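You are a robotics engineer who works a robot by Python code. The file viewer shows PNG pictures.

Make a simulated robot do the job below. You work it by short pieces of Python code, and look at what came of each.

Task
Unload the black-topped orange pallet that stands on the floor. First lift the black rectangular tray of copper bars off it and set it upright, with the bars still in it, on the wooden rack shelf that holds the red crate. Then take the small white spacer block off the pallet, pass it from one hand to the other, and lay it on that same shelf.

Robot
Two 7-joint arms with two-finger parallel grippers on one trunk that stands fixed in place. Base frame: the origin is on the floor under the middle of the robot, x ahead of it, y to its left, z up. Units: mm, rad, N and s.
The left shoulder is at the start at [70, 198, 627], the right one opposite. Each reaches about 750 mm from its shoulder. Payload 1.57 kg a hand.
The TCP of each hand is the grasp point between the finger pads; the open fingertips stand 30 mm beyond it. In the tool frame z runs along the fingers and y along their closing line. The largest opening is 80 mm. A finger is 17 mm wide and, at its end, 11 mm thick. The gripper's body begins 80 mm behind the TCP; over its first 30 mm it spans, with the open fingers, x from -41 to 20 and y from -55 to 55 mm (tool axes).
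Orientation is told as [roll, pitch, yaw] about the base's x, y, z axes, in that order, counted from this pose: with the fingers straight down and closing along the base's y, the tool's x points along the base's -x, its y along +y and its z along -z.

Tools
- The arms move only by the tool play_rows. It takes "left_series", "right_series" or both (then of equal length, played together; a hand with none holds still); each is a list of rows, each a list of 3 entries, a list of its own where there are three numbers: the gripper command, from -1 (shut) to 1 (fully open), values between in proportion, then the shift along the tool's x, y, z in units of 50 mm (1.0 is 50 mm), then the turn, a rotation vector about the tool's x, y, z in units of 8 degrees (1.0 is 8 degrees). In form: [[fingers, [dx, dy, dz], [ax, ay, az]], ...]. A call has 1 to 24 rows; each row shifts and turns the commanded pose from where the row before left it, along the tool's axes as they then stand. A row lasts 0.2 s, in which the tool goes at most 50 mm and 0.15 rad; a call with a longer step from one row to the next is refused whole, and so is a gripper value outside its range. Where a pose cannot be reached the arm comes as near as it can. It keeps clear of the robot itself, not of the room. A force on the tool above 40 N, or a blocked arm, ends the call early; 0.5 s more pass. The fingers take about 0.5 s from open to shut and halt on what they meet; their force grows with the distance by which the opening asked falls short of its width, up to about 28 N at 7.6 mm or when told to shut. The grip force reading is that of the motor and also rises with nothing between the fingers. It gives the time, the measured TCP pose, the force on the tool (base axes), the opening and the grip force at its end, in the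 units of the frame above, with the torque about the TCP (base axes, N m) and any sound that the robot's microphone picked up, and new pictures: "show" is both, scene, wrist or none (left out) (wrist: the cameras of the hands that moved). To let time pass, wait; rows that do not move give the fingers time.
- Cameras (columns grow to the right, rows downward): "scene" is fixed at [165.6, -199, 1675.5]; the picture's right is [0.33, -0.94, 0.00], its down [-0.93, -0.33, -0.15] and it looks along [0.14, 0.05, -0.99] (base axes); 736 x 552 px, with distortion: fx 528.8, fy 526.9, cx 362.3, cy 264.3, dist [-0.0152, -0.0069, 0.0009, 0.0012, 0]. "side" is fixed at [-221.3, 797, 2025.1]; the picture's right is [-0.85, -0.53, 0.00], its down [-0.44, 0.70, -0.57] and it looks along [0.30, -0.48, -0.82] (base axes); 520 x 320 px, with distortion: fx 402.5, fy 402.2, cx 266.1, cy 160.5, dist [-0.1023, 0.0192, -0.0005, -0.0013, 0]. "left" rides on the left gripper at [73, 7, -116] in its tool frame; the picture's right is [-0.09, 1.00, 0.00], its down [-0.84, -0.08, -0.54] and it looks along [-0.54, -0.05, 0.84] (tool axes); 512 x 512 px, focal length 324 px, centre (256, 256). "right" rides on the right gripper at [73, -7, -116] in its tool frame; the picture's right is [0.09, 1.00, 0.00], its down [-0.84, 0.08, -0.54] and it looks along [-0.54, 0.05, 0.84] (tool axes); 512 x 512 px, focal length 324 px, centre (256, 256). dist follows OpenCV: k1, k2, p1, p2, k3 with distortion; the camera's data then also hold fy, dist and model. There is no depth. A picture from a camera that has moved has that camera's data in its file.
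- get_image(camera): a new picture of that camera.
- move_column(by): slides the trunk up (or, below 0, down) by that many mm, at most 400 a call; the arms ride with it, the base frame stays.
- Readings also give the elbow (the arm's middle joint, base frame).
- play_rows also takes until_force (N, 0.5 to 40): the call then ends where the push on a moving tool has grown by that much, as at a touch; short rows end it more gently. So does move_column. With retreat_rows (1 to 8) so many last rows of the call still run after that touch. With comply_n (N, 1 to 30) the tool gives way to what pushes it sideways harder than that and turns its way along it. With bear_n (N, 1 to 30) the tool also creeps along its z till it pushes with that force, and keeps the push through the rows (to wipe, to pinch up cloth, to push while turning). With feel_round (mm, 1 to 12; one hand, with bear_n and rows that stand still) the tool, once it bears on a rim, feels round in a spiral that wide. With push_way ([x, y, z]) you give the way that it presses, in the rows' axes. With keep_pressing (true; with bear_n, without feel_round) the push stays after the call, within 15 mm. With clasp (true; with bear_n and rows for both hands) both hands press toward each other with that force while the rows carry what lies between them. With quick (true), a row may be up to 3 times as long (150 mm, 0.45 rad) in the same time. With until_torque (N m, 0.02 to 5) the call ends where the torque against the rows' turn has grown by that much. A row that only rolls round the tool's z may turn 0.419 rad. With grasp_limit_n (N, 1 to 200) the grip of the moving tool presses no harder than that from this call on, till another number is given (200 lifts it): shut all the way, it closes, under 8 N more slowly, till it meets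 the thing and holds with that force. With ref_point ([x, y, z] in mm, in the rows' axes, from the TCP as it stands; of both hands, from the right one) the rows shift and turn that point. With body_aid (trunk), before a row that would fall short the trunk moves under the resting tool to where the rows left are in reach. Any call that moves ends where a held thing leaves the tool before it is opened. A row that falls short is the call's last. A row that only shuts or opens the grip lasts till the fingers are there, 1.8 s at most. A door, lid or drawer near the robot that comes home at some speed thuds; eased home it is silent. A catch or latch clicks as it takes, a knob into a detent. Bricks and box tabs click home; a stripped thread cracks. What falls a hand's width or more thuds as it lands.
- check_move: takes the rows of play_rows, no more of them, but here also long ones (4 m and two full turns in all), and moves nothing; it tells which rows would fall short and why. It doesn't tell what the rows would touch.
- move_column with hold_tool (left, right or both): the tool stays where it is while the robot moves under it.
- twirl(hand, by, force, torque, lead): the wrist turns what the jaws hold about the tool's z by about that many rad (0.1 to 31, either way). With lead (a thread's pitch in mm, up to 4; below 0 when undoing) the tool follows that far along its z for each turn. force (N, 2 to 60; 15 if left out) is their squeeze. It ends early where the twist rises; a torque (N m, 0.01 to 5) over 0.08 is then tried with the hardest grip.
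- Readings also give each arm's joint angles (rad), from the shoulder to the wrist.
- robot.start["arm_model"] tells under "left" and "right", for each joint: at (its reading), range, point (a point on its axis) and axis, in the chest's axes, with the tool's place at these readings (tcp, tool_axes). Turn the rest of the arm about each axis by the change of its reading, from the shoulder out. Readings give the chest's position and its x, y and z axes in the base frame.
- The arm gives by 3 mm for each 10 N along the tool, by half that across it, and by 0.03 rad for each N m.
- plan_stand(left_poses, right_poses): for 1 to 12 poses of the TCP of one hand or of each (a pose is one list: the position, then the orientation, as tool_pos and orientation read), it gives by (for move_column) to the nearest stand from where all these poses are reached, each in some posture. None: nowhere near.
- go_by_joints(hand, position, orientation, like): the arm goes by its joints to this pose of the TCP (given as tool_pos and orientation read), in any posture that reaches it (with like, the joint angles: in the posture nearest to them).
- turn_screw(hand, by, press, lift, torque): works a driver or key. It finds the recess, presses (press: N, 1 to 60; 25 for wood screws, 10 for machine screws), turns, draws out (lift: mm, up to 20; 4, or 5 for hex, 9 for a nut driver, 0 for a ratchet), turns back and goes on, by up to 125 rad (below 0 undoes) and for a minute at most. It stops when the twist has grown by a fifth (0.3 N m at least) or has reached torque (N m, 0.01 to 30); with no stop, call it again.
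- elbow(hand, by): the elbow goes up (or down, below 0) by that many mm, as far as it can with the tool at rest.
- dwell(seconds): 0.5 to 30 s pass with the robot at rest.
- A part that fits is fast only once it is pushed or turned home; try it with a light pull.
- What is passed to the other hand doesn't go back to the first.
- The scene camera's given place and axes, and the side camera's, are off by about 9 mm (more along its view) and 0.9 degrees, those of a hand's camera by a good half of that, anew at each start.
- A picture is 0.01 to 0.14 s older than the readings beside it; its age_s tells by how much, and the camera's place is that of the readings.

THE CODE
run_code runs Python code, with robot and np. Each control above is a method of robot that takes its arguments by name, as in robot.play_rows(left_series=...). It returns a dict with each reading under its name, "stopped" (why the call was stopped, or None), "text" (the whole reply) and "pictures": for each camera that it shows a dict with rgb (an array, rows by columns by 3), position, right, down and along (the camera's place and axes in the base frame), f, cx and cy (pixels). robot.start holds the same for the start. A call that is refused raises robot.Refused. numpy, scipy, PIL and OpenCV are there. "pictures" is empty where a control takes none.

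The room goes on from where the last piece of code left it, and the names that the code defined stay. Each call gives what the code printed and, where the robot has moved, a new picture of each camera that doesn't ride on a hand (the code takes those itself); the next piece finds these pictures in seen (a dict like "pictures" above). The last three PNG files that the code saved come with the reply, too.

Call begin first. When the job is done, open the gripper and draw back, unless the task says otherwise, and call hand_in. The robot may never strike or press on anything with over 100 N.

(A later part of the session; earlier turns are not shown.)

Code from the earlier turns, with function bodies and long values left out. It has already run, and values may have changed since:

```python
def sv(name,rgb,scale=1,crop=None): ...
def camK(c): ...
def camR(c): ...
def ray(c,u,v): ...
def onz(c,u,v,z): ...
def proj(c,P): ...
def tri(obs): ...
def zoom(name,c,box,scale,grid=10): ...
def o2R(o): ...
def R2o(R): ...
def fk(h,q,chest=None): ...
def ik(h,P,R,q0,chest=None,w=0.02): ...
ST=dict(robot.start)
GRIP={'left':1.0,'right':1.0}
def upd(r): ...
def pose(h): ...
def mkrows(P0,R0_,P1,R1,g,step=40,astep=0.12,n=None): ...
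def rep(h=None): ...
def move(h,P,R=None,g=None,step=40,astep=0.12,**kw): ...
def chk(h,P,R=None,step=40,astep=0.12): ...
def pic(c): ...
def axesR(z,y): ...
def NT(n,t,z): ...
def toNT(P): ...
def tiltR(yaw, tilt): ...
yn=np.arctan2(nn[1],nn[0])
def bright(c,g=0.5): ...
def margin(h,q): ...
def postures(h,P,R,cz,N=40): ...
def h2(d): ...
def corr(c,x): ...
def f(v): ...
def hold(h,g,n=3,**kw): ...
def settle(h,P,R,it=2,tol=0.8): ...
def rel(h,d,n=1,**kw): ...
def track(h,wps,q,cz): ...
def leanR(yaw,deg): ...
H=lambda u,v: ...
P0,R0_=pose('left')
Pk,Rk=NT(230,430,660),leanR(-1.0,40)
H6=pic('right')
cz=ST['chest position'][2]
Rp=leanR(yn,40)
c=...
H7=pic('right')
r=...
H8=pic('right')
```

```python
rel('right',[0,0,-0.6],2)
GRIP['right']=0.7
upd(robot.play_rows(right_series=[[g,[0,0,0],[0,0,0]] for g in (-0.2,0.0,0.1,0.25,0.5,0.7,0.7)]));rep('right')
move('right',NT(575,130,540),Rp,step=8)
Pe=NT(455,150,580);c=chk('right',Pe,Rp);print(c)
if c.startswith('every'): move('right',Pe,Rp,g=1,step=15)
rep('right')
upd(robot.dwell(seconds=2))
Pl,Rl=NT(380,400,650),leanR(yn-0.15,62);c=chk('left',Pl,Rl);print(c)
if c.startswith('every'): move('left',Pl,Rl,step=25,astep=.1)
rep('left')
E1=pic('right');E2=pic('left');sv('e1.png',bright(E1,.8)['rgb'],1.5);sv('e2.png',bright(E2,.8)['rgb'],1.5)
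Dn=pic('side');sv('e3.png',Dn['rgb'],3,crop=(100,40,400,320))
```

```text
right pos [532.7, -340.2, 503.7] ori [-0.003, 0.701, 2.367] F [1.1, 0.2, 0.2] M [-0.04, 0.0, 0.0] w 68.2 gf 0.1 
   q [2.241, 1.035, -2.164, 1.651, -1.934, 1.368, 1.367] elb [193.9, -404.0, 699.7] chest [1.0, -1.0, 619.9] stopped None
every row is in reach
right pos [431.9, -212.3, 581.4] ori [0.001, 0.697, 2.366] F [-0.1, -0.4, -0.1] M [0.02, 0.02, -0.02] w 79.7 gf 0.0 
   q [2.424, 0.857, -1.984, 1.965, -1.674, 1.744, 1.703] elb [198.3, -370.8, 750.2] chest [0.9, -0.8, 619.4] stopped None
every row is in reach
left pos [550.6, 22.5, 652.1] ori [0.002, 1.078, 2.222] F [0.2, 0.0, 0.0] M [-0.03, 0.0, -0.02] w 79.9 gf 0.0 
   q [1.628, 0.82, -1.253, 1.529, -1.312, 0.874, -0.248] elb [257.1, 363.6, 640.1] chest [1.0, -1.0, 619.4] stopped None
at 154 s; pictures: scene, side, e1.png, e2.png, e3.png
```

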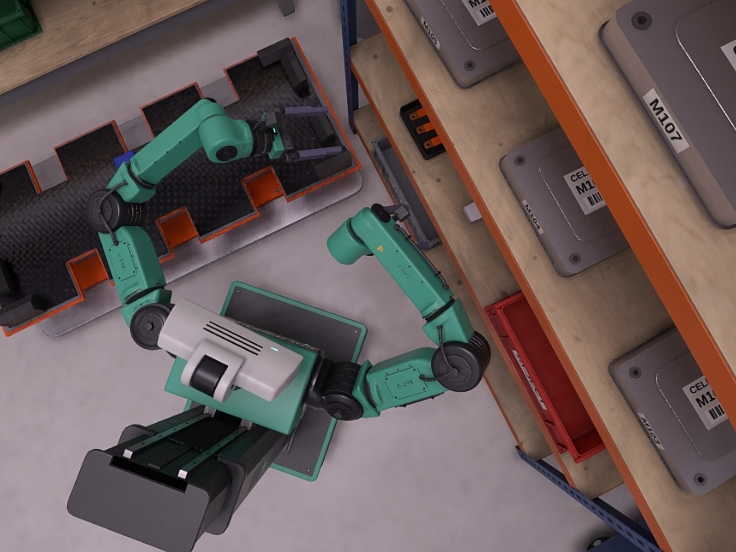

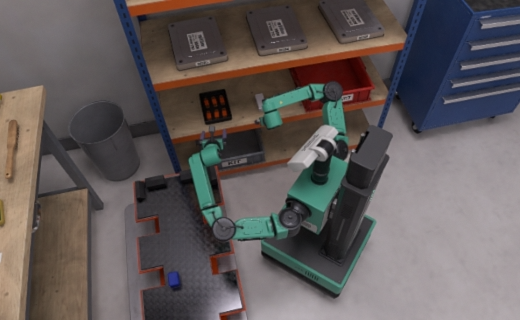

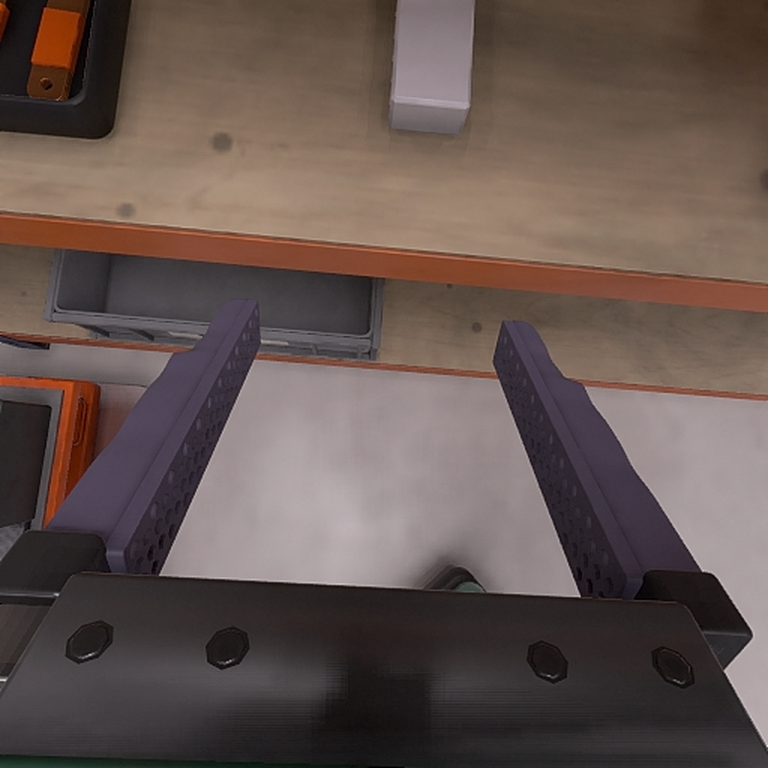

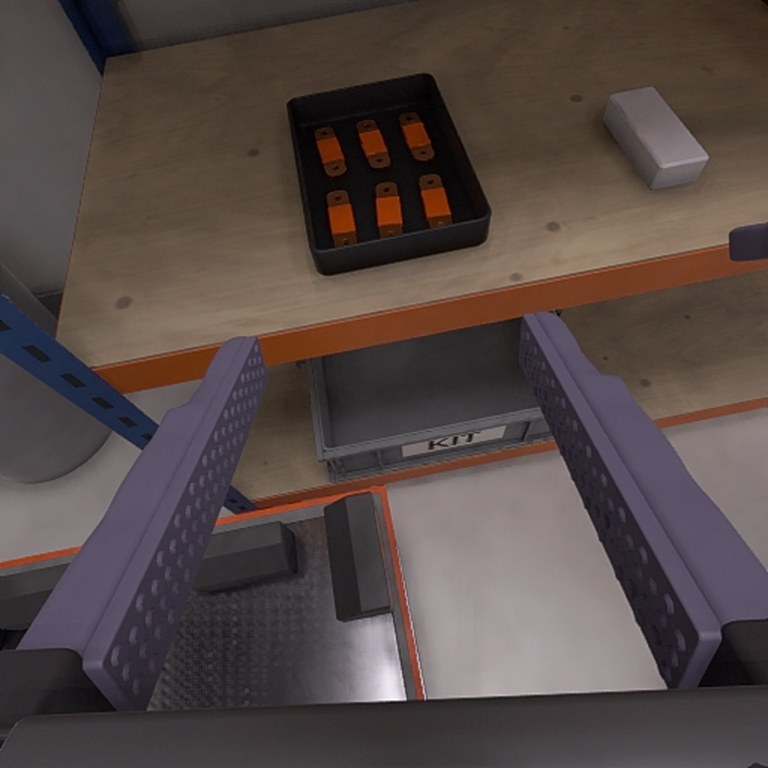

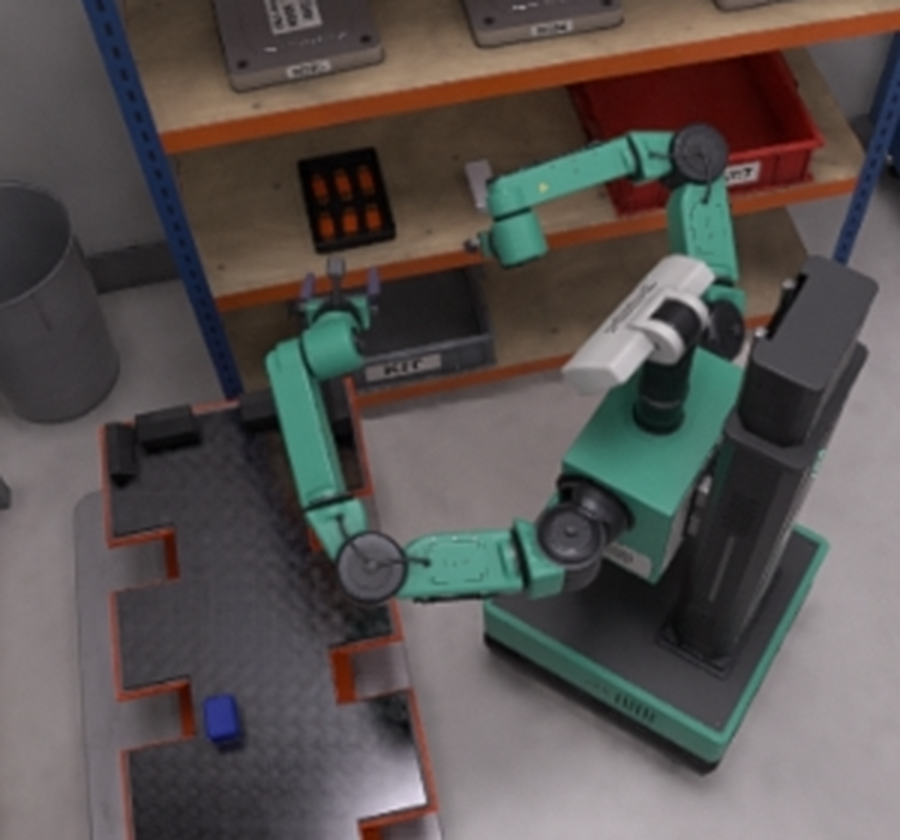

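Request:
hand_in()

```text
Handed in.
```

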